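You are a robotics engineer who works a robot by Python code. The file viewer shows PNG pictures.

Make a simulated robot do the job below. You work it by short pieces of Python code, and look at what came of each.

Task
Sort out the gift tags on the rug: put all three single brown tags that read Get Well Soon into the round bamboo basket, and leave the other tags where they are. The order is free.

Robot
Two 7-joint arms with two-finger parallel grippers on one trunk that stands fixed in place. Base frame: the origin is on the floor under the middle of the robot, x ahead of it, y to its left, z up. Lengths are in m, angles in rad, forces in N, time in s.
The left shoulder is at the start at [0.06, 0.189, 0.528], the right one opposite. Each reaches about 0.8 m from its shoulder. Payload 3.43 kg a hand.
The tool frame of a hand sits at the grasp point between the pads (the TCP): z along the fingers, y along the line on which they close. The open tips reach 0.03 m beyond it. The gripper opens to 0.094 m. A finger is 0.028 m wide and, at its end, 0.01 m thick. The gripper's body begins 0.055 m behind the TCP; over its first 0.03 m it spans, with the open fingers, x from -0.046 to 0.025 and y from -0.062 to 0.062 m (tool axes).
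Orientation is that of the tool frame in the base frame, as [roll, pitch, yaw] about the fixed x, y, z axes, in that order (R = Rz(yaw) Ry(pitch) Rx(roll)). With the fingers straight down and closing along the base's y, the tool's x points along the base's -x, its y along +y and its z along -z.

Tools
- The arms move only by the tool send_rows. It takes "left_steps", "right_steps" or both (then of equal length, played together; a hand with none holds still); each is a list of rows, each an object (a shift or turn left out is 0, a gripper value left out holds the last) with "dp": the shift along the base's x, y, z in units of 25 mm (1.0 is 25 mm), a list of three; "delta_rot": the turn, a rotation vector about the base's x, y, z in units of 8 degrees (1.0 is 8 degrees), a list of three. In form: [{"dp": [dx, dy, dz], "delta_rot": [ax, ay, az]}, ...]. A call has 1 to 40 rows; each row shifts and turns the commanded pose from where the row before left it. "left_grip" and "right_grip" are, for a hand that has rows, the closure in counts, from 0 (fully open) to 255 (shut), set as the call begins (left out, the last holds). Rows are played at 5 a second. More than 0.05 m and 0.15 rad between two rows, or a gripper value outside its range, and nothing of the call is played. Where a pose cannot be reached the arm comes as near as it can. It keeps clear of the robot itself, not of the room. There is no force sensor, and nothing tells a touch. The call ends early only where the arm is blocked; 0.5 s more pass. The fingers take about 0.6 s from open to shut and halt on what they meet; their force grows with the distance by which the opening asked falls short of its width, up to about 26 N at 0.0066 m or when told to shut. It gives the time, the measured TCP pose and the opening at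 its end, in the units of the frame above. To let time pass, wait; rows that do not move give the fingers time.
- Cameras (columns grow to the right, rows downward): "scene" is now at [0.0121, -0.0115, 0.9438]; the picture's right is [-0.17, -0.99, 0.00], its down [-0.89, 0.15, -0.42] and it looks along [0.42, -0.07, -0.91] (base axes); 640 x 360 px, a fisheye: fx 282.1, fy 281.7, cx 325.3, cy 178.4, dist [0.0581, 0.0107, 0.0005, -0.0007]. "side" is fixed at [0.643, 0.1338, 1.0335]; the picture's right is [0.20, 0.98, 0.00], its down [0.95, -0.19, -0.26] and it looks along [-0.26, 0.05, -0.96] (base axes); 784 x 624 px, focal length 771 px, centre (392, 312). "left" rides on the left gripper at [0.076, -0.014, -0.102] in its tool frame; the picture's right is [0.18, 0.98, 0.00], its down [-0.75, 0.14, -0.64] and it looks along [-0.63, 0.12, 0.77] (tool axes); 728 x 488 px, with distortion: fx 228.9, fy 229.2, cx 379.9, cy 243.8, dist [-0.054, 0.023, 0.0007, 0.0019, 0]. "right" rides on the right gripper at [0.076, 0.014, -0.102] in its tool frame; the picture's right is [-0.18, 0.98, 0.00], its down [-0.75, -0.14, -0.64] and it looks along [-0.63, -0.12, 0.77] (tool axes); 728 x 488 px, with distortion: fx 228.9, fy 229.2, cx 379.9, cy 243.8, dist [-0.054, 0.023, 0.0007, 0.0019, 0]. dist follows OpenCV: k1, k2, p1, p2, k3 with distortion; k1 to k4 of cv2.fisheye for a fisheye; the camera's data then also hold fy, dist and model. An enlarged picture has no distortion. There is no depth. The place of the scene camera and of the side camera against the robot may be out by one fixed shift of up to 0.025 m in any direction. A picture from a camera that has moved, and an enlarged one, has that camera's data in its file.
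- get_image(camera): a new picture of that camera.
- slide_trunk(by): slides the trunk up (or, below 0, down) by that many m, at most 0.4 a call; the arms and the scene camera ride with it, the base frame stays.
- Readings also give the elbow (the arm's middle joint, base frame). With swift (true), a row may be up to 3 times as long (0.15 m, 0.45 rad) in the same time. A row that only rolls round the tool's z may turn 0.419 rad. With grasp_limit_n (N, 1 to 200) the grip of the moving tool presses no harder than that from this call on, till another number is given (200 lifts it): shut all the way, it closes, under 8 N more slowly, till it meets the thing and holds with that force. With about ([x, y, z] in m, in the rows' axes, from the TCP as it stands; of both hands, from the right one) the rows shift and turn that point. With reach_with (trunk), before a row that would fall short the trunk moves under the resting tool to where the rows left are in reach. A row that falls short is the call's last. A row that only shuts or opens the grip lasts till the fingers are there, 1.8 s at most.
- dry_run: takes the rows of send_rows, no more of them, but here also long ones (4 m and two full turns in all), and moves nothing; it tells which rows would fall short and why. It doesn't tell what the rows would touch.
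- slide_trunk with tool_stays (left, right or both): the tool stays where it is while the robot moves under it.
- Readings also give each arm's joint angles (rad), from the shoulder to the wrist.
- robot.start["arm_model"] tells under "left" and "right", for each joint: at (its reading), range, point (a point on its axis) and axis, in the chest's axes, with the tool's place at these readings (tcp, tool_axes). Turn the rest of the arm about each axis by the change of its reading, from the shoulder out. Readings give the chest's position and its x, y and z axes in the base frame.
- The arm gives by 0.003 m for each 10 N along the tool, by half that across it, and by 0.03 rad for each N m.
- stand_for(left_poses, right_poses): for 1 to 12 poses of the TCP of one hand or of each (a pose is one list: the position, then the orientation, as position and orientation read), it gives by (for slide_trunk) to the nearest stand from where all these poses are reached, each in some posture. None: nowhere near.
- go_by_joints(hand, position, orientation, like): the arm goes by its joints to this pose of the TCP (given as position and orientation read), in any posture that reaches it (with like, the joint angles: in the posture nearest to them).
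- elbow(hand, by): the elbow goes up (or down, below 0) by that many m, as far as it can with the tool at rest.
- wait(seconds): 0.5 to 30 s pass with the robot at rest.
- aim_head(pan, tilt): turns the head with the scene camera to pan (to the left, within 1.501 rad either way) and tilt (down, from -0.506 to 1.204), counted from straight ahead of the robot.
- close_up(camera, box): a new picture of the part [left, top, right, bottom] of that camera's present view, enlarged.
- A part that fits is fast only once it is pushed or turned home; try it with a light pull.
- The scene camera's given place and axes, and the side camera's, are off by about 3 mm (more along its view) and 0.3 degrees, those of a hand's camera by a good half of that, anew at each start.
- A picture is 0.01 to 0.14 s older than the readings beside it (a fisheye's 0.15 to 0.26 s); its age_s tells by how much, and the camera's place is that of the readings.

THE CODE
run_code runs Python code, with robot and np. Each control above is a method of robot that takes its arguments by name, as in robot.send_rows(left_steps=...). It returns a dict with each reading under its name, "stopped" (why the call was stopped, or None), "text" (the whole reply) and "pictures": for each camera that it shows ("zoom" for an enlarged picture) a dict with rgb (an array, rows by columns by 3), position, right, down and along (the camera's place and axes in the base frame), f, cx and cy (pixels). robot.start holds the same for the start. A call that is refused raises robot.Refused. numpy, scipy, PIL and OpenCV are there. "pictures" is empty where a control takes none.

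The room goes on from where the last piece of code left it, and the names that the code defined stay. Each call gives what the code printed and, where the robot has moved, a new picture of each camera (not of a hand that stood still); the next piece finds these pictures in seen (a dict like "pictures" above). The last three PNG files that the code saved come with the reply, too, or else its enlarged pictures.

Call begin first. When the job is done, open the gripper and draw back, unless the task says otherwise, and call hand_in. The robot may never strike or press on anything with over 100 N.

Request:
begin()

```text
The code runs in /workdir/runs/start0.
t: 0.0
left_position: [0.4775, 0.2282, 0.367]
left_orientation: [-3.14, -0.001, -3.141]
left_gripper_width: 0.0939
left_joint angles: [0.094, 0.515, 0.302, 1.623, 0.0, 0.702, -0.094]
left_elbow: [0.2763, 0.2089, 0.7497]
right_position: [0.4247, -0.1083, 0.2842]
right_orientation: [3.141, -0.002, -3.141]
right_gripper_width: 0.0942
right_joint angles: [-0.216, 0.463, 0.616, 1.628, 0.0, 0.433, 0.216]
right_elbow: [0.2806, -0.1397, 0.7099]
trunk travel left (down, up): [-0.1, 0.89]
chest position: [0.0004, 0.0002, 0.5345]
chest axes: [[1.0, 0.0, -0.0019], [0.0, 1.0, -0.0004], [0.0019, 0.0004, 1.0]]
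head pan, tilt: [-0.168, 1.133]
at 0 s; pictures: scene, right, left, side
```

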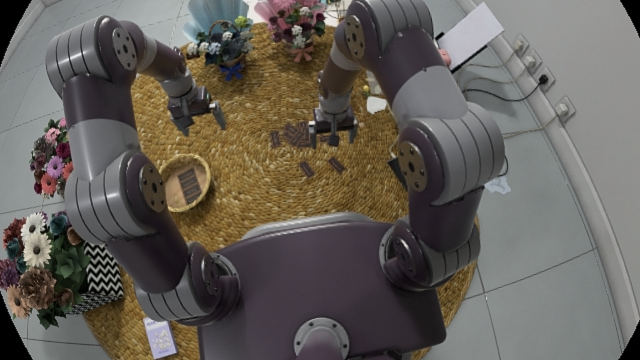

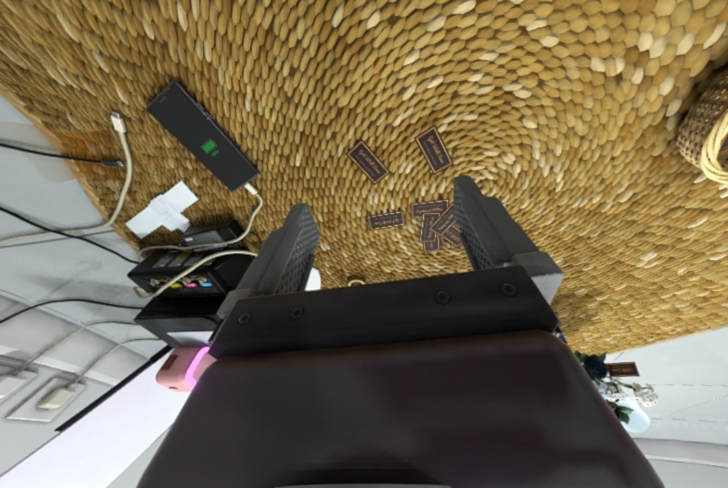

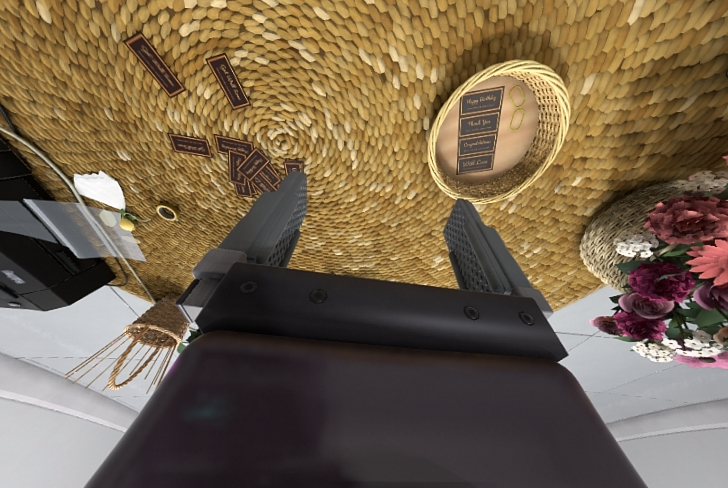

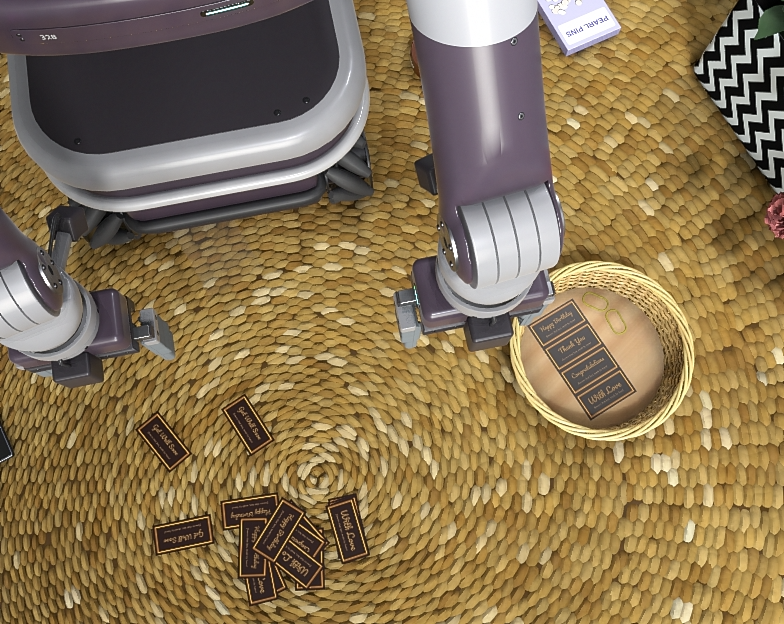

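```python
r=robot.close_up(camera="side",box=[120,380,390,620])
print(r['text'])
z=r['pictures']['zoom']; print({k:v for k,v in z.items() if k!='rgb'}, z['rgb'].shape)
r2=robot.close_up(camera="side",box=[490,245,710,455])
print(robot.start.keys())
print(robot.start['arm_model'])
for k,v in robot.start['pictures'].items(): print(k,{a:b for a,b in v.items() if a!='rgb'})
```

```text
2.60 times; it has an f, cx and cy of its own
{'position': array([0.643 , 0.1338, 1.0335]), 'right': array([0.196 , 0.9806, 0.    ]), 'down': array([ 0.9462, -0.1891, -0.2626]), 'along': array([-0.2575,  0.0515, -0.9649]), 'f': 2003.9, 'cx': 748.2, 'cy': -176.8, 'age_s': 0.097} (624, 784, 3)
dict_keys(['stopped', 'text', 't', 'left_position', 'left_orientation', 'left_gripper_width', 'left_joint angles', 'left_elbow', 'right_position', 'right_orientation', 'right_gripper_width', 'right_joint angles', 'right_elbow', 'trunk travel left (down, up)', 'chest position', 'chest axes', 'head pan, tilt', 'pictures', 'arm_model'])
{'left': {'at': [0.09495, 0.51487, 0.30212, 1.62246, 0.0, 0.70162, -0.09495], 'range': [[-2.25147, 2.25147], [-0.31416, 2.70526], [-0.45379, 1.65806], [0.03491, 2.56563], [-2.86234, 2.86234], [-2.00713, 0.95993], [-3.00197, 3.00197]], 'point': [[0.0592, 0.1887, -0.1074], [0.059, 0.1886, -0.0074], [0.1366, 0.196, 0.1309], [0.2753, 0.2092, 0.2146], [0.3574, 0.217, 0.1711], [0.4759, 0.2283, 0.0309], [0.4761, 0.2284, -0.0391]], 'axis': [[-0.0019, -0.0004, 1.0], [-0.0948, 0.9955, 0.0002], [-0.0948, 0.9955, 0.0002], [-0.0948, 0.9955, 0.0002], [-0.6445, -0.0615, 0.7621], [-0.0948, 0.9955, 0.0002], [-0.0026, -0.0004, 1.0]], 'slides': [False, False, False, False, False, False, False], 'tcp': [0.4764, 0.2284, -0.1741], 'tool_axes': [[-1.0, 0.0001, -0.0026], [0.0, 1.0, 0.0004], [0.0026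, 0.0004, -1.0]]}, 'right': {'at': [-0.2159, 0.46321, 0.61575, 1.62892, -0.00052, 0.43267, 0.21625], 'range': [[-2.25147, 2.25147], [-0.31416, 2.70526], [-0.45379, 1.65806], [0.03491, 2.56563], [-2.86234, 2.86234], [-2.00713, 0.95993], [-3.00197, 3.00197]], 'point': [[0.0592, -0.189, -0.1076], [0.059, -0.189, -0.0076], [0.128, -0.1739, 0.1346], [0.2807, -0.1404, 0.1793], [0.347, -0.1259, 0.1155], [0.4228, -0.1093, -0.0513], [0.423, -0.1092, -0.1213]], 'axis': [[0.0019, 0.0004, -1.0], [-0.2141, 0.9768, -0.0001], [-0.2141, 0.9768, -0.0001], [-0.2141, 0.9768, -0.0001], [0.4121, 0.0903, -0.9067], [-0.2146, 0.9767, -0.0003], [0.0028, 0.0003, -1.0]], 'slides': [False, False, False, False, False, False, False], 'tcp': [0.4234, -0.1092, -0.2563], 'tool_axes': [[-1.0, 0.0, -0.0028], [0.0, 1.0, 0.0003], [0.0028, 0.0003, -1.0]]}}
scene {'position': array([ 0.0121, -0.0115,  0.9438]), 'right': array([-1.663e-01, -9.861e-01,  7.000e-04]), 'down': array([-0.894 ,  0.1505, -0.4221]), 'along': array([ 0.4161, -0.0708, -0.9066]), 'f': 282.1, 'cx': 325.3, 'cy': 178.4, 'fy': 281.7, 'dist': array([ 0.0581,  0.0107,  0.0005, -0.0007]), 'model': 'fisheye', 'age_s': 0.213}
right {'position': array([ 0.3471, -0.0952,  0.3877]), 'right': array([ 0.1834,  0.983 , -0.0017]), 'down': array([ 0.7543, -0.1397,  0.6414]), 'along': array([ 0.6304, -0.1189, -0.7672]), 'f': 228.9, 'cx': 379.9, 'cy': 243.8, 'fy': 229.2, 'dist': array([-0.054 ,  0.023 ,  0.0007,  0.0019,  0.    ]), 'model': 'radial', 'age_s': 0.115}
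left {'position': array([0.4011, 0.2131, 0.469 ]), 'right': array([-0.1837,  0.983 ,  0.0019]), 'down': array([0.7556, 0.1399, 0.6399]), 'along': array([ 0.6288,  0.1189, -0.7685]), 'f': 228.9, 'cx': 379.9, 'cy': 243.8, 'fy': 229.2, 'dist': array([-0.054 ,  0.023 ,  0.0007,  0.0019,  0.    ]), 'model': 'radial', 'age_s': 0.089}
side {'position': array([0.643 , 0.1338, 1.0335]), 'right': array([0.196 , 0.9806, 0.    ]), 'down': array([ 0.9462, -0.1891, -0.2626]), 'along': array([-0.2575,  0.0515, -0.9649]), 'f': 770.7, 'cx': 392.0, 'cy': 312.0, 'age_s': 0.097}
at 0 s; pictures: 002_zoom.png, 003_zoom.png
```

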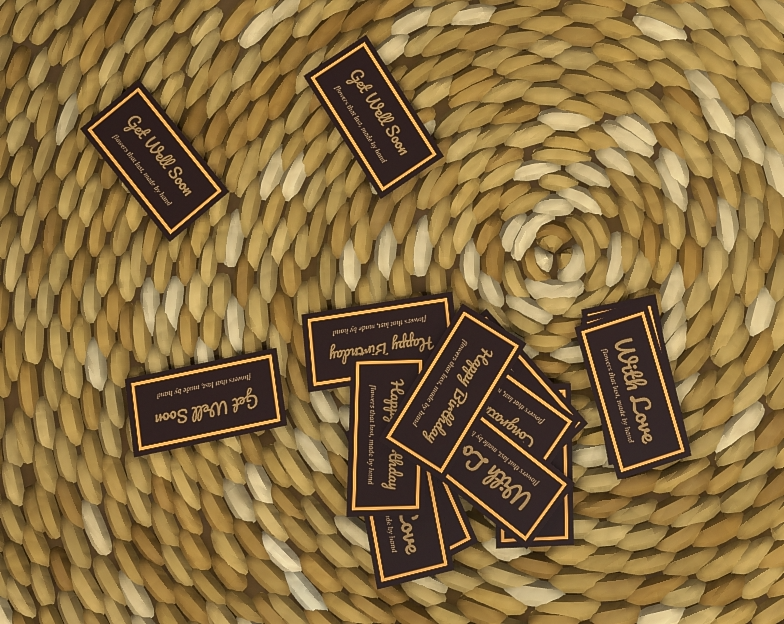

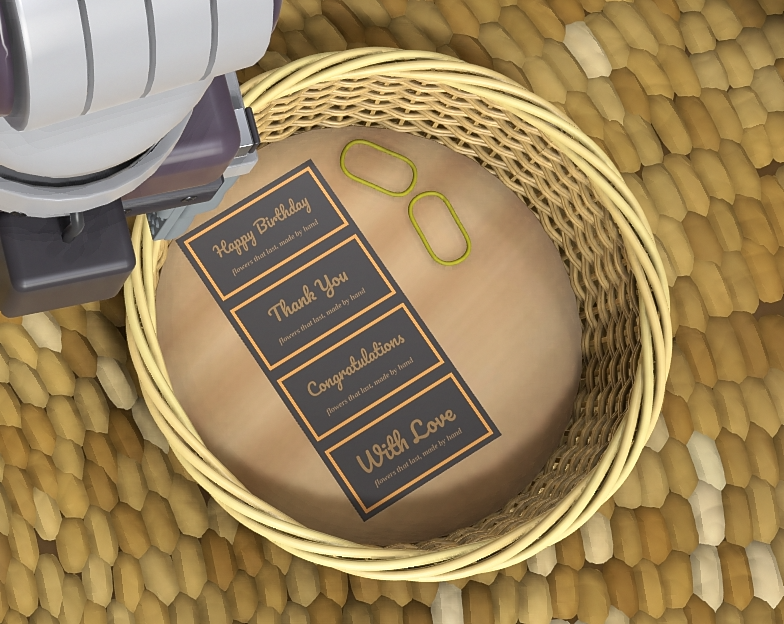

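```python
import cv2
from PIL import Image
from scipy.spatial.transform import Rotation as Rot
def ray(c,u,v):
    K=np.array([[c['f'],0,c['cx']],[0,c.get('fy',c['f']),c['cy']],[0,0,1.]])
    p=np.array([[[u,v]]],float)
    if c.get('model')=='fisheye': n=cv2.fisheye.undistortPoints(p,K,np.array(c['dist'],float))[0,0]
    elif c.get('model')=='radial': n=cv2.undistortPointsIter(p,K,np.array(c['dist'],float),None,None,(3,100,1e-9))[0,0]
    else: n=np.array([(u-c['cx'])/c['f'],(v-c['cy'])/c['f']])
    d=n[0]*np.array(c['right'])+n[1]*np.array(c['down'])+np.array(c['along'])
    return np.array(c['position']),d/np.linalg.norm(d)
def onz(c,u,v,z=0.):
    o,d=ray(c,u,v); return o+d*(z-o[2])/d[2]
def proj(c,P):
    P=np.array(P,float)-c['position']; q=np.array([P@c['right'],P@c['down'],P@c['along']])
    K=np.array([[c['f'],0,c['cx']],[0,c.get('fy',c['f']),c['cy']],[0,0,1.]])
    if c.get('model')=='fisheye': return cv2.fisheye.projectPoints(q.reshape(1,1,3),np.zeros(3),np.zeros(3),K,np.array(c['dist'],float))[0].ravel()
    return cv2.projectPoints(q.reshape(1,1,3),np.zeros(3),np.zeros(3),K,np.array(c.get('dist',np.zeros(5)),float))[0].ravel()
def tri(rays):
    A=np.zeros((3,3));b=np.zeros(3)
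    for o,d in rays:
        M=np.eye(3)-np.outer(d,d);A+=M;b+=M@o
    P=np.linalg.solve(A,b)
    return P,[np.linalg.norm(np.cross(P-o,d)) for o,d in rays]
zs=z
for n,pts in dict(A=[(81,128),(138,81),(229,192),(170,241)],B=[(304,75),(367,35),(443,156),(381,198)],C=[(125,378),(277,348),(288,425),(135,457)]).items():
    P=np.array([onz(zs,*p,0.01) for p in pts]); print(n,P.round(4),P.mean(0), [np.linalg.norm(P[i]-P[i-1]).round(4) for i in range(4)])
zr=robot.close_up(camera="right",box=[330,110,490,260])['pictures']['zoom']
zl=robot.close_up(camera="left",box=[110,20,320,210])['pictures']['zoom']
```

```text
A [[ 0.4608 -0.1756  0.01  ]
 [ 0.4427 -0.1444  0.01  ]
 [ 0.5075 -0.106   0.01  ]
 [ 0.5258 -0.1381  0.01  ]] [ 0.48420214 -0.14100764  0.01      ] [np.float64(0.075), np.float64(0.0361), np.float64(0.0753), np.float64(0.037)]
B [[ 0.4563 -0.0607  0.01  ]
 [ 0.4422 -0.026   0.01  ]
 [ 0.5109  0.0026  0.01  ]
 [ 0.5255 -0.0313  0.01  ]] [ 0.48369252 -0.02884918  0.01      ] [np.float64(0.0752), np.float64(0.0374), np.float64(0.0744), np.float64(0.0369)]
C [[ 0.5873 -0.1679  0.01  ]
 [ 0.5878 -0.0926  0.01  ]
 [ 0.625  -0.0922  0.01  ]
 [ 0.6252 -0.1674  0.01  ]] [ 0.60631414 -0.13000065  0.01      ] [np.float64(0.0379), np.float64(0.0753), np.float64(0.0372), np.float64(0.0752)]
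at 0 s; pictures: 004_zoom.png, 005_zoom.png
```

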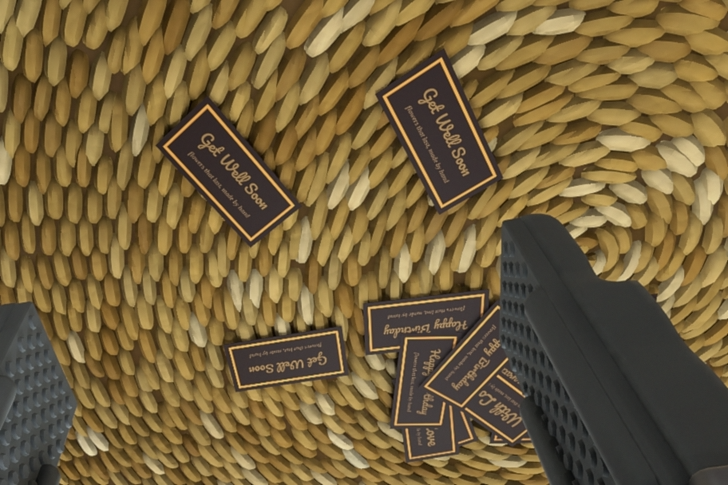

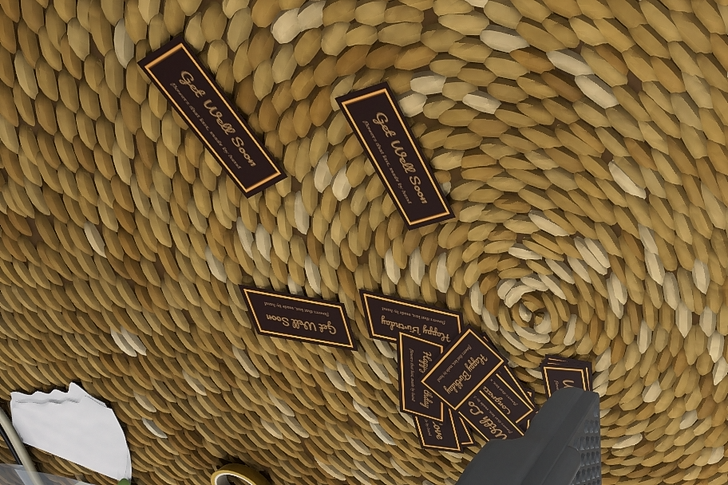

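```python
R_=dict(A=[(156,144),(208,97),(300,207),(251,246)],B=[(375,90),(442,48),(502,179),(440,213)],C=[(227,343),(341,326),(348,375),(235,391)])
L_=dict(A=[(136,64),(181,36),(288,177),(247,198)],B=[(335,98),(386,81),(455,219),(409,229)],C=[(239,285),(342,304),(358,350),(256,335)])
S_=dict(A=[(81,128),(138,81),(229,192),(170,241)],B=[(304,75),(367,35),(443,156),(381,198)],C=[(125,378),(277,348),(288,425),(135,457)])
for n in 'ABC':
    PP=[]
    for i in range(4):
        P,e=tri([ray(zr,*R_[n][i]),ray(zl,*L_[n][i])]); PP.append(P)
        print(n,i,P.round(4),np.round(e,4), 'side',onz(zs,*S_[n][i],P[2]).round(4))
    PP=np.array(PP);print(PP.mean(0),[np.linalg.norm(PP[i]-PP[i-1]).round(4) for i in range(4)])
```

```text
A 0 [ 0.4568 -0.1732  0.0121] [0.0009 0.0009] side [ 0.4612 -0.175   0.0121]
A 1 [ 0.4392 -0.142   0.0107] [0.0019 0.0019] side [ 0.4428 -0.1442  0.0107]
A 2 [ 0.5028 -0.1065  0.009 ] [0.002 0.002] side [ 0.5074 -0.1062  0.009 ]
A 3 [ 0.5198 -0.1368  0.0109] [0.0014 0.0014] side [ 0.5259 -0.1378  0.0109]
[ 0.47964588 -0.13964786  0.01068421] [np.float64(0.0728), np.float64(0.0358), np.float64(0.0728), np.float64(0.0348)]
B 0 [ 0.4522 -0.0618  0.0092] [0.001 0.001] side [ 0.4561 -0.0608  0.0092]
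B 1 [ 0.4387 -0.0289  0.0087] [0.002 0.002] side [ 0.4419 -0.0262  0.0087]
B 2 [ 0.5073 -0.      0.0093] [0.0017 0.0017] side [0.5108 0.0025 0.0093]
B 3 [ 0.5196 -0.0327  0.0102] [0.0018 0.0018] side [ 0.5255 -0.0312  0.0102]
[ 0.47943729 -0.03086124  0.00937038] [np.float64(0.0734), np.float64(0.0356), np.float64(0.0745), np.float64(0.0349)]
C 0 [ 0.5793 -0.1638  0.0124] [0.0007 0.0007] side [ 0.5874 -0.1672  0.0124]
C 1 [ 0.5805 -0.0938  0.0109] [0.0011 0.0011] side [ 0.5878 -0.0924  0.0109]
C 2 [ 0.6168 -0.0934  0.0097] [0.0022 0.0022] side [ 0.625  -0.0923  0.0097]
C 3 [ 0.6168 -0.1669  0.0111] [0.0007 0.0007] side [ 0.6252 -0.1671  0.0111]
[ 0.59836748 -0.12947895  0.01100997] [np.float64(0.0376), np.float64(0.07), np.float64(0.0363), np.float64(0.0735)]
at 0 s; pictures: none, as the robot has not moved
```

```python
zb=r2['pictures']['zoom']
zlb=robot.close_up(camera="left",box=[410,45,590,215])['pictures']['zoom']
def Rdown(yaw): # yaw=0: closing along y, camera toward robot
    return Rot.from_euler('z',yaw)*Rot.from_euler('xyz',[np.pi,0,np.pi])
def pose(p,yaw): return list(map(float,p))+list(map(float,Rdown(yaw).as_euler('xyz')))
print(onz(zb,400,315,0.07),onz(zb,370,340,0.015))
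A=np.array([0.480,-0.140,0.04]);B=np.array([0.480,-0.031,0.04]);C=np.array([0.599,-0.130,0.04])
ps=[pose(A,np.radians(30.6)),pose(B,np.radians(22.6)),pose(C,np.radians(-90)),pose([0.44,0.38,0.05],0),pose([0.44,0.38,0.2],0)]
print(robot.stand_for(left_poses=ps)['text'])
print(robot.stand_for(right_poses=ps)['text'])
```

```text
[0.48931033 0.43915348 0.07      ] [0.48906944 0.44016254 0.015     ]
by: None
by: None
at 0 s; pictures: scene, side, 006_zoom.png
```

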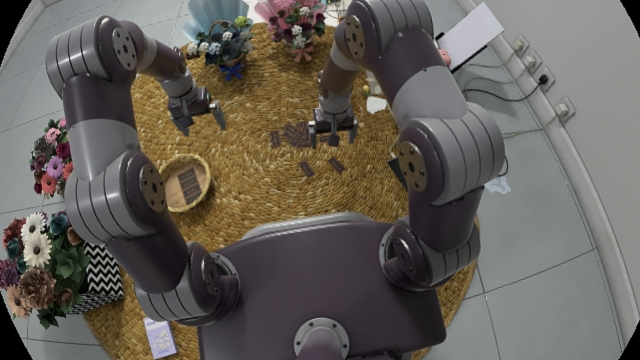

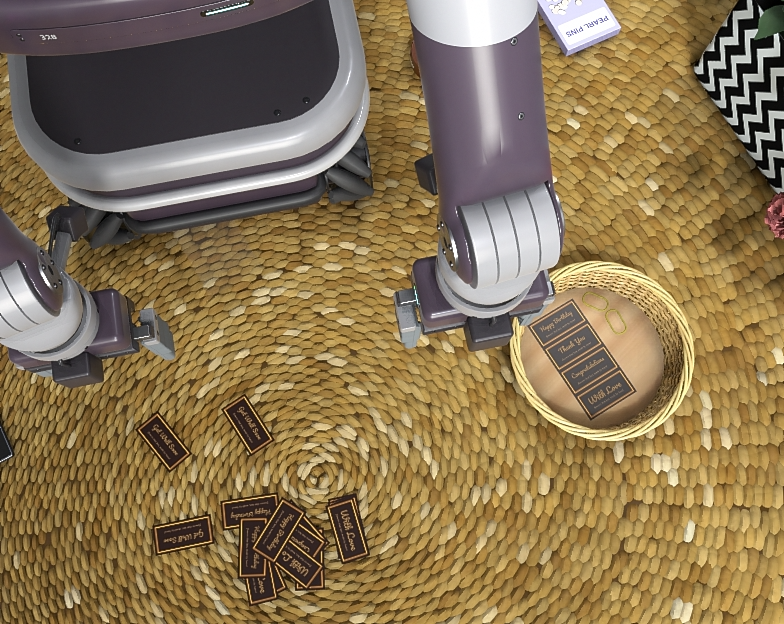

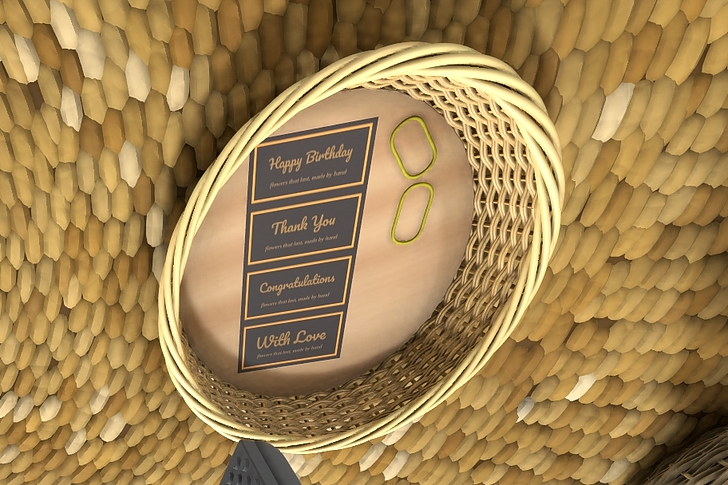

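```python
cand=dict(A=pose(A,np.radians(30.6)),B=pose(B,np.radians(22.6)),C=pose(C,np.radians(-90)),C2=pose(C,np.radians(90)),bask=pose([0.485,0.44,0.05],0),baskhi=pose([0.485,0.44,0.15],0),bask2=pose([0.46,0.41,0.06],0),bask3=pose([0.46,0.41,0.13],0))
for k,p in cand.items():
    print(k,'L',robot.stand_for(left_poses=[p])['text'],'R',robot.stand_for(right_poses=[p])['text'])
# strip corners
for a,b in [((378,117),(312,159)),((340,358),(501,434)),((237,374),(363,521))]:
    print(tri([ray(zlb,*a),ray(zb,*b)]))
```

```text
A L by: None R by: -0.1
B L by: -0.1 R by: -0.1
C L by: None R by: None
C2 L by: None R by: None
bask L by: -0.1 R by: None
baskhi L by: -0.1 R by: None
bask2 L by: -0.1 R by: None
bask3 L by: -0.1 R by: None
(array([ 0.39511382,  0.44367933, -0.01926785]), [np.float64(0.003258392395824796), np.float64(0.0032583923958247707)])
(array([ 0.5414006 ,  0.49168179, -0.00847344]), [np.float64(0.0031277794879228894), np.float64(0.003127779487922793)])
(array([ 0.56741613,  0.41750486, -0.00520918]), [np.float64(0.003714888083421728), np.float64(0.0037148880834218675)])
at 0 s; pictures: scene, side
```

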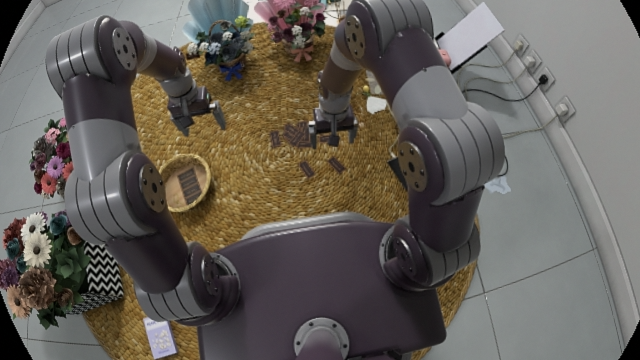

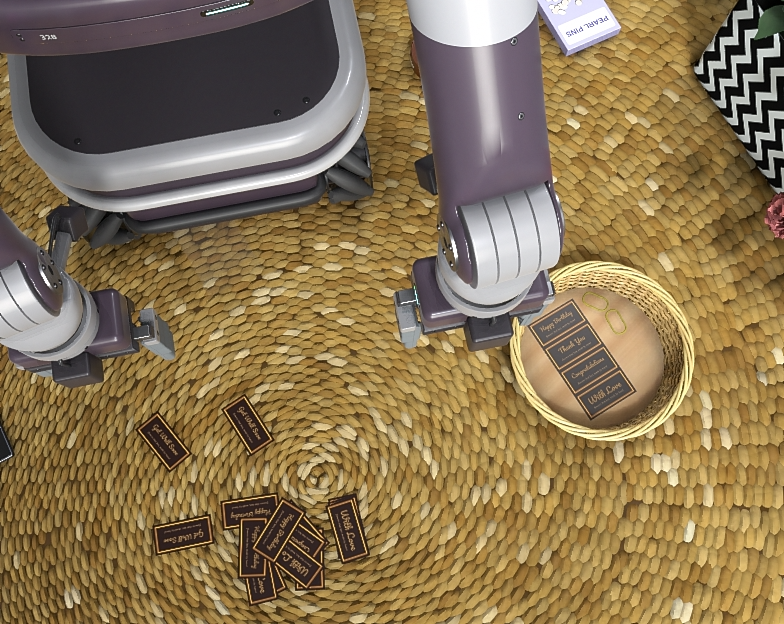

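```python
from scipy.optimize import least_squares
AM=robot.start['arm_model']
def fk(h,q,chest=(0.0004,0.0002,0.4345),full=False):
    m=AM[h]; T=np.eye(4); pts=[]
    for i in range(7):
        a=np.array(m['axis'][i]);a/=np.linalg.norm(a);p=np.array(m['point'][i])
        pts.append(T[:3,:3]@p+T[:3,3])
        R=Rot.from_rotvec(a*(q[i]-m['at'][i])).as_matrix()
        M=np.eye(4);M[:3,:3]=R;M[:3,3]=p-R@p
        T=T@M
    CA=np.array(robot.start['chest axes']).T
    P=CA@(T[:3,:3]@np.array(m['tcp'])+T[:3,3])+np.array(chest)
    Rt=CA@T[:3,:3]@np.array(m['tool_axes']).T
    if full: return P,Rt,np.array([CA@p+np.array(chest) for p in pts])
    return P,Rt
def ik(h,p,R,q0=None,chest=(0.0004,0.0002,0.4345)):
    m=AM[h];lo,hi=np.array(m['range']).T
    q0=np.array(m['at'] if q0 is None else q0)
    def f(q):
        P,Rt=fk(h,q,chest); return np.r_[P-p,0.2*(Rot.from_matrix(Rt)*R.inv()).as_rotvec(),1e-4*(q-q0)]
    s=least_squares(f,q0,bounds=(lo,hi)); return s.x,np.linalg.norm(s.fun[:6])
print(fk('left',robot.start['left_joint angles'],robot.start['chest position']))
for k,p in cand.items():
    for h in ['left','right']:
        q,e=ik(h,np.array(p[:3]),Rot.from_euler('xyz',p[3:])); print(k,h,q.round(2),round(e,4))
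```

```text
(array([0.47623483, 0.22810844, 0.35928129]), array([[-1.00000516e+00,  7.36023240e-07, -2.25900143e-04],
       [ 9.89558870e-05,  1.00000016e+00, -8.79496133e-05],
       [ 2.25851374e-04, -8.79494716e-05, -1.00000532e+00]]))
A left [-0.66  1.47  0.09  0.8  -0.    0.79  1.2 ] 0.0
A right [-0.12  0.95  0.63  1.16  0.    0.39 -0.42] 0.0
B left [-0.48  1.23  0.23  1.17 -0.    0.51  0.88] 0.0
B right [-0.36  1.06  0.49  1.12  0.    0.46 -0.04] 0.0
C left [-0.53  1.85 -0.21  0.4  -0.    0.96 -1.04] 0.0427
C right [-0.11  1.53  0.05  0.72  0.    0.85  1.68] 0.0
C2 left [-0.53  1.85 -0.21  0.4  -0.    0.96  2.1 ] 0.0426
C2 right [-0.11  1.55 -0.02  0.77  0.    0.84 -1.46] 0.0
bask left [ 0.53  1.27  0.18  1.1  -0.    0.6  -0.53] 0.0
bask right [-0.98  1.85 -0.22  0.34  0.    0.75  0.98] 0.1367
baskhi left [ 0.53  0.99  0.2   1.25 -0.    0.7  -0.53] 0.0
baskhi right [-0.98  1.7  -0.22  0.34  0.    0.91  0.98] 0.1213
bask2 left [ 0.5   1.12  0.27  1.29 -0.    0.47 -0.5 ] 0.0
bask2 right [-0.98  1.83 -0.22  0.34  0.    0.84  0.98] 0.1056
bask3 left [ 0.5   0.92  0.28  1.39 -0.    0.55 -0.5 ] 0.0
bask3 right [-0.98  1.72 -0.22  0.35  0.    0.96  0.98] 0.0948
at 0 s; pictures: none, as the robot has not moved
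```

```python
last=robot.start
def cur(h,r=None):
    r=r or last
    return np.array(r[h+'_position']),Rot.from_euler('xyz',r[h+'_orientation'])
def rows_to(p0,R0,p1,R1,step=0.02,astep=0.1,nmin=1):
    dp=np.array(p1)-p0; rv=(R1*R0.inv()).as_rotvec()
    n=max(nmin,int(np.ceil(np.linalg.norm(dp)/step)),int(np.ceil(np.linalg.norm(rv)/astep)))
    return [dict(dp=list(map(float,dp/n/0.025)),delta_rot=list(map(float,rv/n/np.radians(8)))) for _ in range(n)]
def show(r,h):
    print('t',r['t'],h,r[h+'_position'],r[h+'_orientation'],'w',r[h+'_gripper_width'],'q',r[h+'_joint angles'],'chest',r['chest position'],'stopped',r['stopped'])
def send(h,rows,grip=None,quiet=False,**kw):
    global last
    for i in range(0,len(rows),40):
        a={h+'_steps':rows[i:i+40]}
        if grip is not None: a[h+'_grip']=int(grip)
        last=robot.send_rows(**a,**kw)
        if last['stopped']: break
    if not quiet or last['stopped']: show(last,h)
    return last
def move(h,p,R=None,step=0.02,astep=0.1,grip=None,**kw):
    p0,R0=cur(h)
    return send(h,rows_to(p0,R0,p,R0 if R is None else R,step,astep),grip,**kw)
def rel(h,d,step=0.02,grip=None,**kw):
    I=Rot.identity()
    return send(h,rows_to(np.zeros(3),I,np.array(d,float),I,step),grip,**kw)
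r=move('right',[0.40,-0.27,0.36])
print(r['text'])
last=robot.slide_trunk(by=-0.1); print(last['text'])
```

```text
t 3.0 right [0.4004, -0.27, 0.3611] [3.141, -0.002, -3.141] w 0.0942 q [0.234, 0.237, 0.56, 1.777, -0.002, 0.567, -0.234] chest [0.0003, -0.0001, 0.5345] stopped None
t: 3.0
left_position: [0.4777, 0.2282, 0.3667]
left_orientation: [-3.14, -0.001, -3.141]
left_gripper_width: 0.0939
left_joint angles: [0.096, 0.517, 0.302, 1.62, 0.0, 0.703, -0.096]
left_elbow: [0.2768, 0.2117, 0.7476]
right_position: [0.4004, -0.27, 0.3611]
right_orientation: [3.141, -0.002, -3.141]
right_gripper_width: 0.0942
right_joint angles: [0.234, 0.237, 0.56, 1.777, -0.002, 0.567, -0.234]
right_elbow: [0.2316, -0.2294, 0.7658]
right joints allow a turn about the tool's z of: [3.142, -2.618]
trunk travel left (down, up): [-0.1, 0.89]
chest position: [0.0003, -0.0001, 0.5345]
chest axes: [[1.0, 0.0, -0.0017], [0.0, 1.0, 0.0001], [0.0017, -0.0001, 1.0]]
head pan, tilt: [-0.168, 1.133]
t: 4.7
left_position: [0.479, 0.2284, 0.2676]
left_orientation: [-3.14, -0.001, -3.141]
left_gripper_width: 0.0939
left_joint angles: [0.096, 0.513, 0.305, 1.616, 0.0, 0.707, -0.096]
left_elbow: [0.2775, 0.21, 0.6501]
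right_position: [0.4007, -0.2706, 0.2612]
right_orientation: [3.141, -0.002, -3.141]
right_gripper_width: 0.0942
right_joint angles: [0.234, 0.239, 0.56, 1.775, 0.0, 0.569, -0.234]
right_elbow: [0.2304, -0.2295, 0.6687]
trunk travel left (down, up): [0.0, 0.99]
chest position: [-0.0001, 0.0001, 0.435]
chest axes: [[1.0, 0.0, -0.0017], [0.0, 1.0, 0.0001], [0.0017, -0.0001, 1.0]]
head pan, tilt: [-0.168, 1.133]
at 5 s; pictures: scene, right, left, side
```

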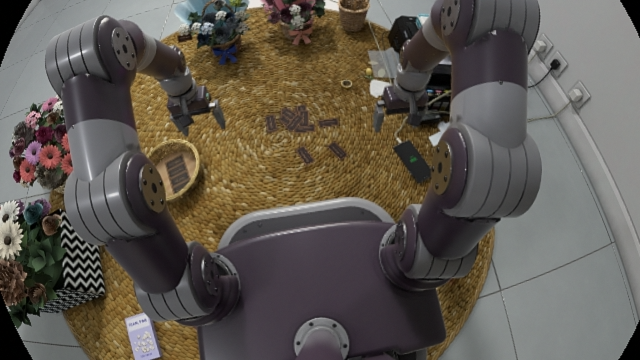

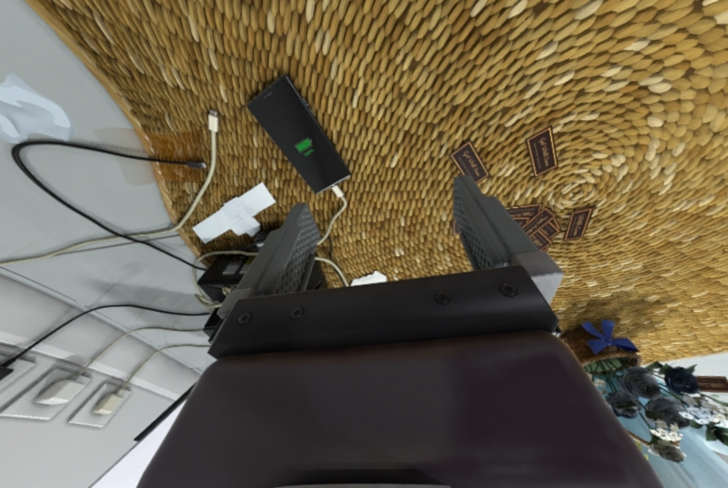

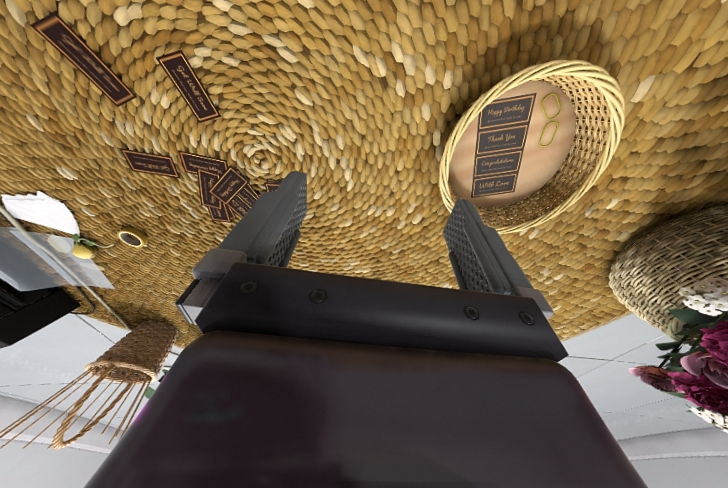

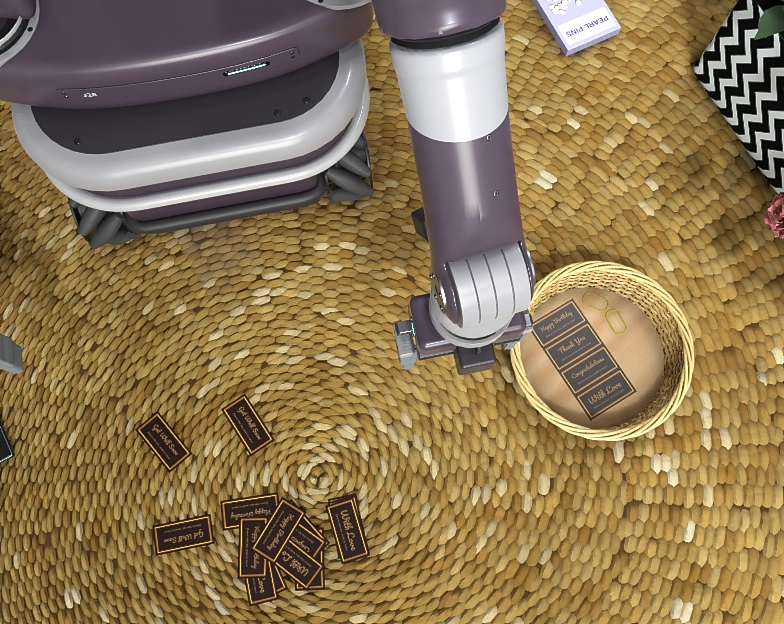

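```python
def dry(h,wps):
    p0,R0=cur(h);rows=[]
    for p,R in wps:
        rows+=rows_to(p0,R0,p,R,0.045,0.14);p0=np.array(p);R0=R
    return robot.dry_run(**{h+'_steps':rows})['text']
up=np.array([0,0,0.08]);dn=np.array([0,0,-0.006])
print('B',dry('left',[(B+up,Rdown(np.radians(22.6))),(B+dn,Rdown(np.radians(22.6)))]))
print('A',dry('left',[(A+up,Rdown(np.radians(30.6))),(A+dn,Rdown(np.radians(30.6)))]))
print('C',dry('right',[(C+up,Rdown(np.radians(90))),(C+dn,Rdown(np.radians(90)))]))
print('C',dry('right',[(C+up,Rdown(np.radians(-90))),(C+dn,Rdown(np.radians(-90)))]))
r=move('left',[0.48,-0.031,0.13],Rdown(np.radians(22.6)),grip=85)
```

```text
B every row is in reach
A every row is in reach
C every row is in reach
C every row is in reach
t 8.1 left [0.4794, -0.0309, 0.1291] [3.135, 0.004, -2.748] w 0.0631 q [-0.485, 0.956, 0.319, 1.267, -0.012, 0.6, 0.888] chest [0.0, -0.0003, 0.435] stopped None
at 8 s; pictures: scene, left, side
```

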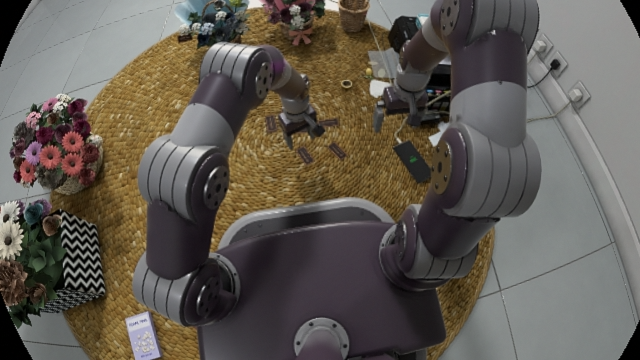

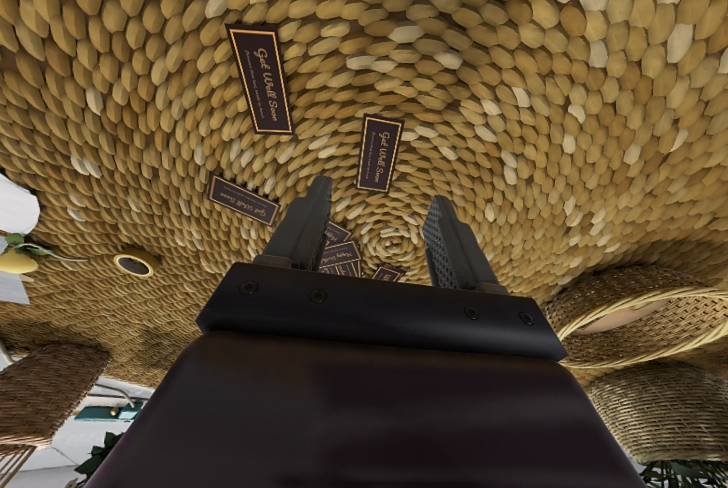

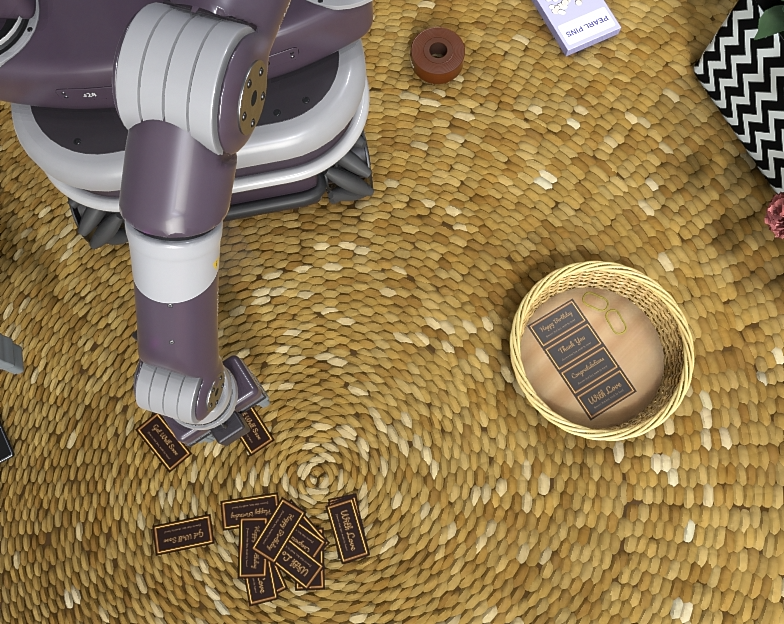

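```python
last=robot.wait(seconds=0.5); show(last,'left')
z1=robot.close_up(camera="left",box=[305,100,455,200])['pictures']['zoom']
r=move('left',[0.48,-0.031,0.065],Rdown(np.radians(22.6)),step=0.012)
last=robot.wait(seconds=0.5); show(last,'left')
z2=robot.close_up(camera="left",box=[290,110,470,230])['pictures']['zoom']
```

```text
t 8.6 left [0.4787, -0.0297, 0.1292] [3.138, 0.004, -2.749] w 0.0631 q [-0.485, 0.953, 0.321, 1.269, -0.009, 0.597, 0.885] chest [0.0, -0.0003, 0.435] stopped None
t 10.2 left [0.4786, -0.0325, 0.0659] [-3.141, -0.006, -2.749] w 0.0631 q [-0.487, 1.134, 0.323, 1.143, 0.005, 0.541, 0.874] chest [0.0, -0.0003, 0.435] stopped None
t 10.7 left [0.4785, -0.0324, 0.0663] [-3.141, -0.004, -2.749] w 0.0631 q [-0.487, 1.133, 0.325, 1.145, 0.007, 0.539, 0.874] chest [0.0, -0.0003, 0.435] stopped None
at 11 s; pictures: scene, left, side, 037_zoom.png, 040_zoom.png
```

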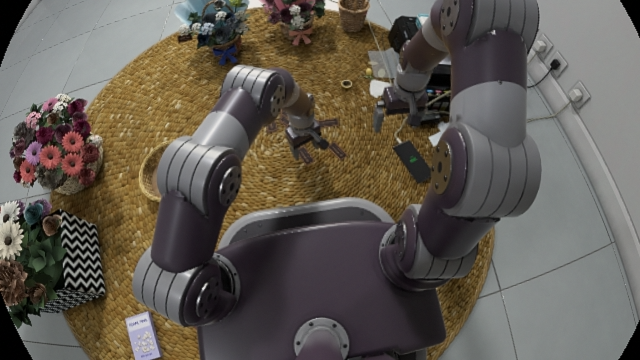

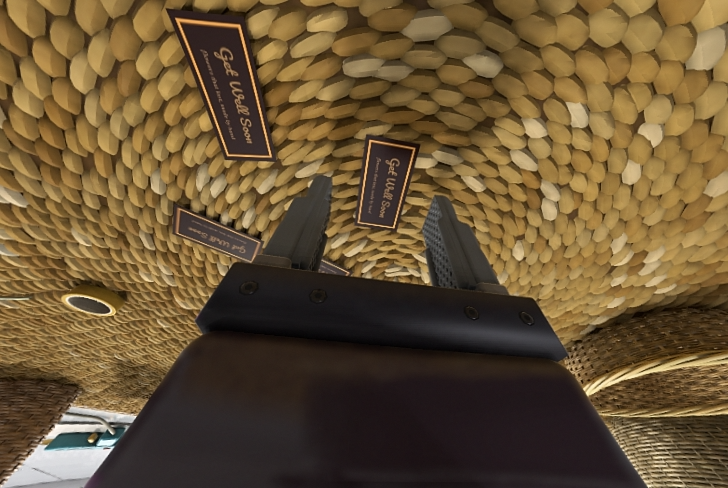

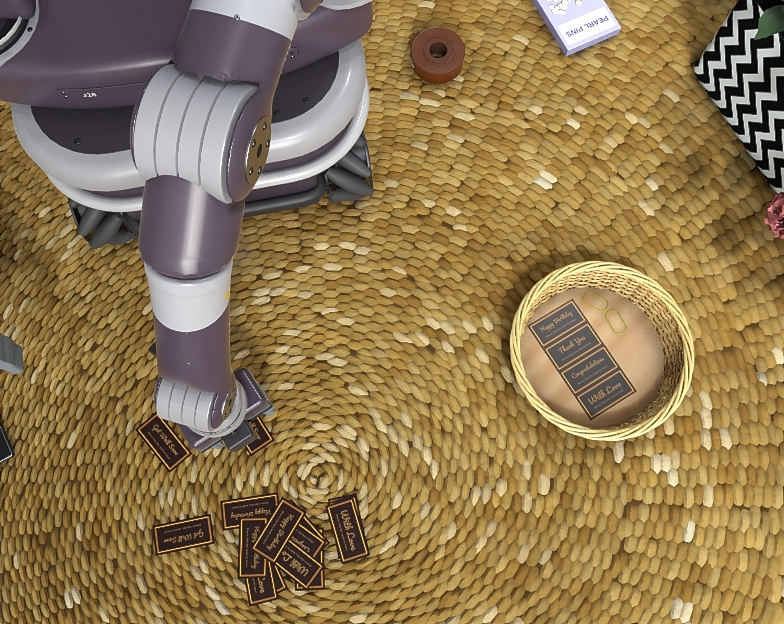

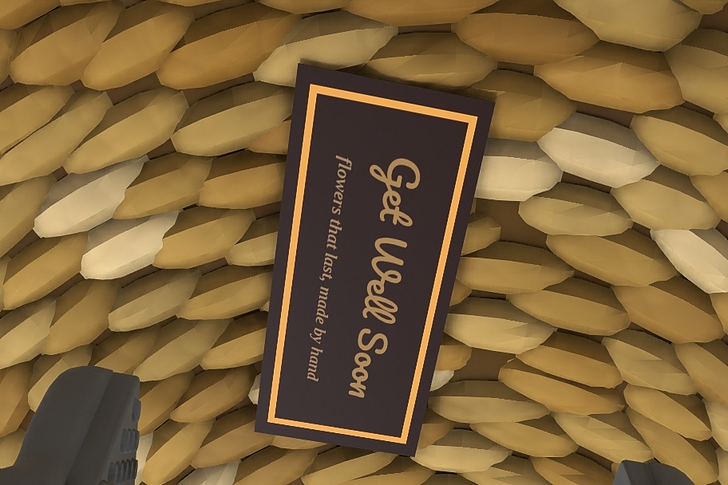

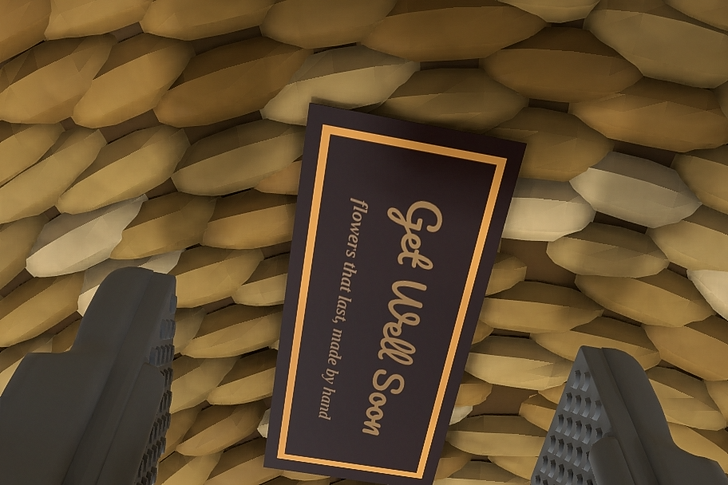

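```python
c1=[(298,63),(496,101),(414,457),(254,432)]
c2=[(309,102),(527,143),(432,492),(263,467)]
for i in range(4):
    print(tri([ray(z1,*c1[i]),ray(z2,*c2[i]),ray(zr,*R_['B'][i]),ray(zl,*L_['B'][i])]))
def tagfit(c,pts,z=0.010):
    P=np.array([onz(c,*p,z) for p in pts]); e=[P[(i+1)%4]-P[i] for i in range(4)]
    L=[np.linalg.norm(x) for x in e]
    d=(e[1]-e[3]) if L[1]>L[0] else (e[0]-e[2])
    print('centre',P.mean(0).round(4),'sides',np.round(L,4),'ang',np.degrees(np.arctan2(d[1],d[0])).round(1))
    return P.mean(0),np.arctan2(d[1],d[0])
for z in (0.006,0.010,0.013):
    tagfit(z1,c1,z);tagfit(z2,c2,z)
p,R=cur('left')
# fingertip inner corners in tool frame, assuming tip plane z=0.03
for uv in [(176,278),(583,346)]:
    o,d=ray(z2,*uv);o=R.inv().apply(o-p);d=R.inv().apply(d)
    print(o.round(4),(o+d*(0.03-o[2])/d[2]).round(4))
```

```text
(array([ 0.45177181, -0.06249119,  0.00803729]), [np.float64(0.0009423153911830435), np.float64(0.0012051594724436926), np.float64(0.0017933582535252985), np.float64(0.0005497834638658045)])
(array([ 0.4374391 , -0.0288104 ,  0.00885653]), [np.float64(0.0016990868161982492), np.float64(0.0011172524621299185), np.float64(0.0031326986988435257), np.float64(0.0008777043361505347)])
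(array([5.06145193e-01, 3.60068793e-04, 8.87794693e-03]), [np.float64(0.0017233386450841584), np.float64(0.0010120898416235912), np.float64(0.002993193299996911), np.float64(0.00035145845445053154)])
(array([ 0.51979047, -0.03331837,  0.00869766]), [np.float64(0.0006902959748694075), np.float64(0.0010432442426861804), np.float64(0.002199758229998056), np.float64(0.0015959974540833582)])
centre [ 0.4784 -0.03    0.006 ] sides [0.0377 0.0754 0.0375 0.0753] ang 23.1
centre [ 0.4792 -0.0311  0.006 ] sides [0.0378 0.0759 0.0382 0.0757] ang 23.3
centre [ 0.4772 -0.0308  0.01  ] sides [0.037  0.0741 0.0368 0.074 ] ang 23.1
centre [ 0.4776 -0.0322  0.01  ] sides [0.0369 0.0741 0.0373 0.0738] ang 23.3
centre [ 0.4764 -0.0314  0.013 ] sides [0.0365 0.0731 0.0363 0.073 ] ang 23.1
centre [ 0.4764 -0.0331  0.013 ] sides [0.0362 0.0727 0.0366 0.0724] ang 23.3
[ 0.0781 -0.0166 -0.1023] [ 0.0154 -0.0346  0.03  ]
[ 0.0781 -0.0166 -0.1023] [0.016  0.0309 0.03  ]
at 11 s; pictures: none, as the robot has not moved
```

```python
p,R=cur('left')
r=rel('left',[0.478-p[0],-0.030-p[1],0.046-p[2]],step=0.006,grip=115)
last=robot.wait(seconds=0.5); show(last,'left')
z0=cur('left')[0][2]
for i in range(1,9):
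    r=rel('left',[0,0,-0.0015],quiet=True)
    p,R=cur('left'); lag=p[2]-(z0-0.0015*i)
    print(i,p,last['left_orientation'],'lag',round(lag,4),last['left_joint angles'])
    if lag>0.0015: break
zz=robot.close_up(camera="left",box=[290,130,470,250])['pictures']['zoom']
```

```text
t 11.9 left [0.4802, -0.0302, 0.044] [3.141, -0.006, -2.749] w 0.0521 q [-0.478, 1.194, 0.323, 1.103, 0.005, 0.524, 0.867] chest [0.0, -0.0003, 0.435] stopped None
t 12.4 left [0.4803, -0.0302, 0.0442] [-3.141, -0.004, -2.749] w 0.0521 q [-0.478, 1.194, 0.325, 1.103, 0.005, 0.522, 0.867] chest [0.0, -0.0003, 0.435] stopped None
1 [ 0.4797 -0.0285  0.0438] [-3.141, -0.004, -2.749] lag 0.0011 [-0.478, 1.197, 0.323, 1.1, 0.005, 0.524, 0.866]
2 [ 0.4798 -0.0293  0.0416] [-3.141, -0.004, -2.749] lag 0.0004 [-0.478, 1.204, 0.321, 1.094, 0.005, 0.524, 0.866]
3 [ 0.4809 -0.0306  0.0395] [-3.141, -0.004, -2.749] lag -0.0002 [-0.478, 1.211, 0.319, 1.087, 0.005, 0.524, 0.866]
4 [ 0.479  -0.0298  0.0384] [-3.141, -0.004, -2.749] lag 0.0002 [-0.48, 1.216, 0.319, 1.084, 0.005, 0.524, 0.869]
5 [ 0.4791 -0.03    0.0384] [-3.141, -0.006, -2.749] lag 0.0017 [-0.48, 1.218, 0.318, 1.082, 0.007, 0.525, 0.866]
at 16 s; pictures: scene, left, side, 049_zoom.png
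```

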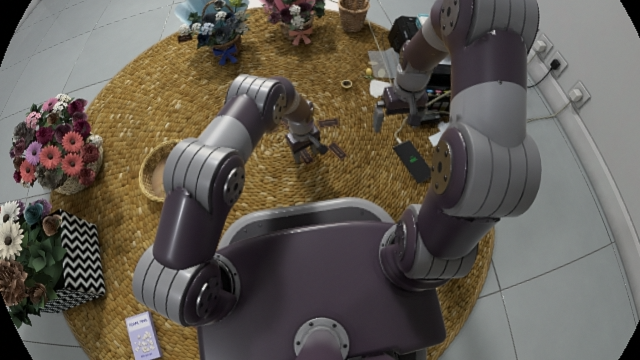

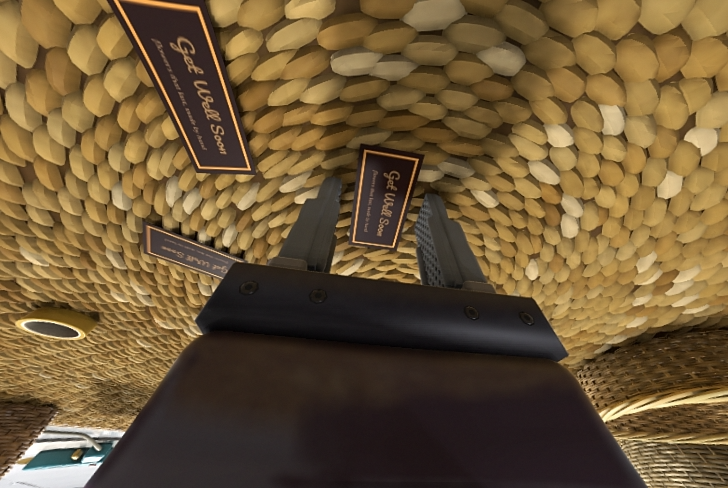

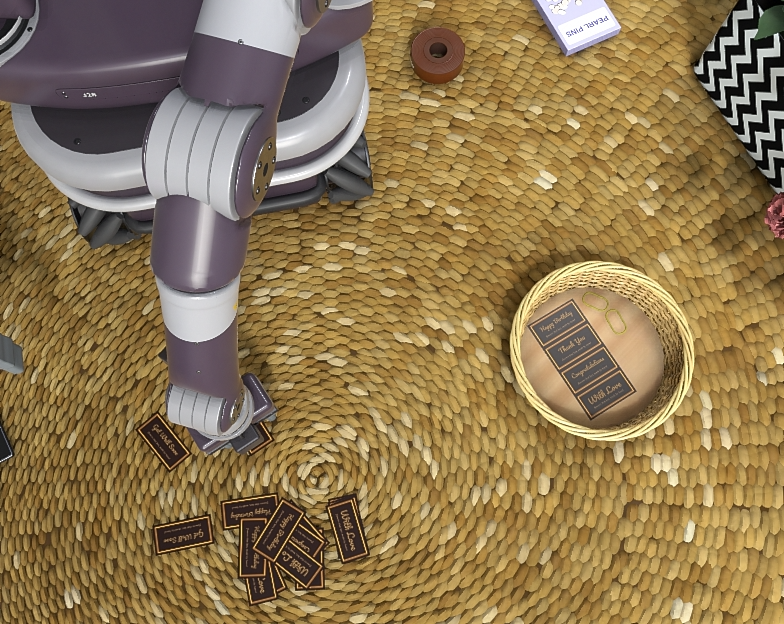

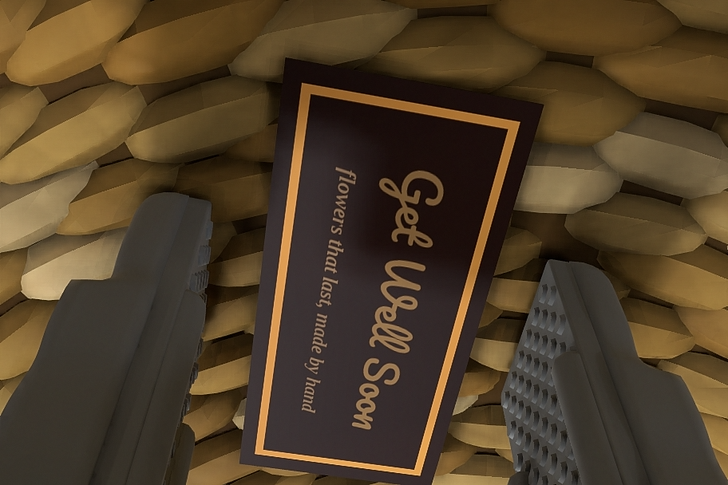

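```python
for q in [[-0.478, 1.194, 0.325, 1.103, 0.005, 0.522, 0.867],[-0.478, 1.197, 0.323, 1.1, 0.005, 0.524, 0.866],[-0.478, 1.204, 0.321, 1.094, 0.005, 0.524, 0.866],[-0.478, 1.211, 0.319, 1.087, 0.005, 0.524, 0.866],[-0.48, 1.216, 0.319, 1.084, 0.005, 0.524, 0.869],[-0.48, 1.218, 0.318, 1.082, 0.007, 0.525, 0.866]]:
    print(fk('left',q)[0].round(4))
r=rel('left',[0,0,-0.001])
print(fk('left',last['left_joint angles'])[0].round(4))
zz2=robot.close_up(camera="left",box=[290,130,470,250])['pictures']['zoom']
```

```text
[ 0.4782 -0.0288  0.0364]
[ 0.4787 -0.029   0.0361]
[ 0.4793 -0.0294  0.0344]
[ 0.4803 -0.0299  0.0329]
[ 0.4792 -0.0304  0.031 ]
[ 0.4794 -0.0307  0.0307]
t 15.9 left [0.4793, -0.0301, 0.0384] [-3.141, -0.006, -2.749] w 0.0518 q [-0.48, 1.22, 0.318, 1.08, 0.009, 0.525, 0.866] chest [-0.0002, -0.0003, 0.4351] stopped None
[ 0.4794 -0.0309  0.0301]
at 16 s; pictures: scene, side, 052_zoom.png
```

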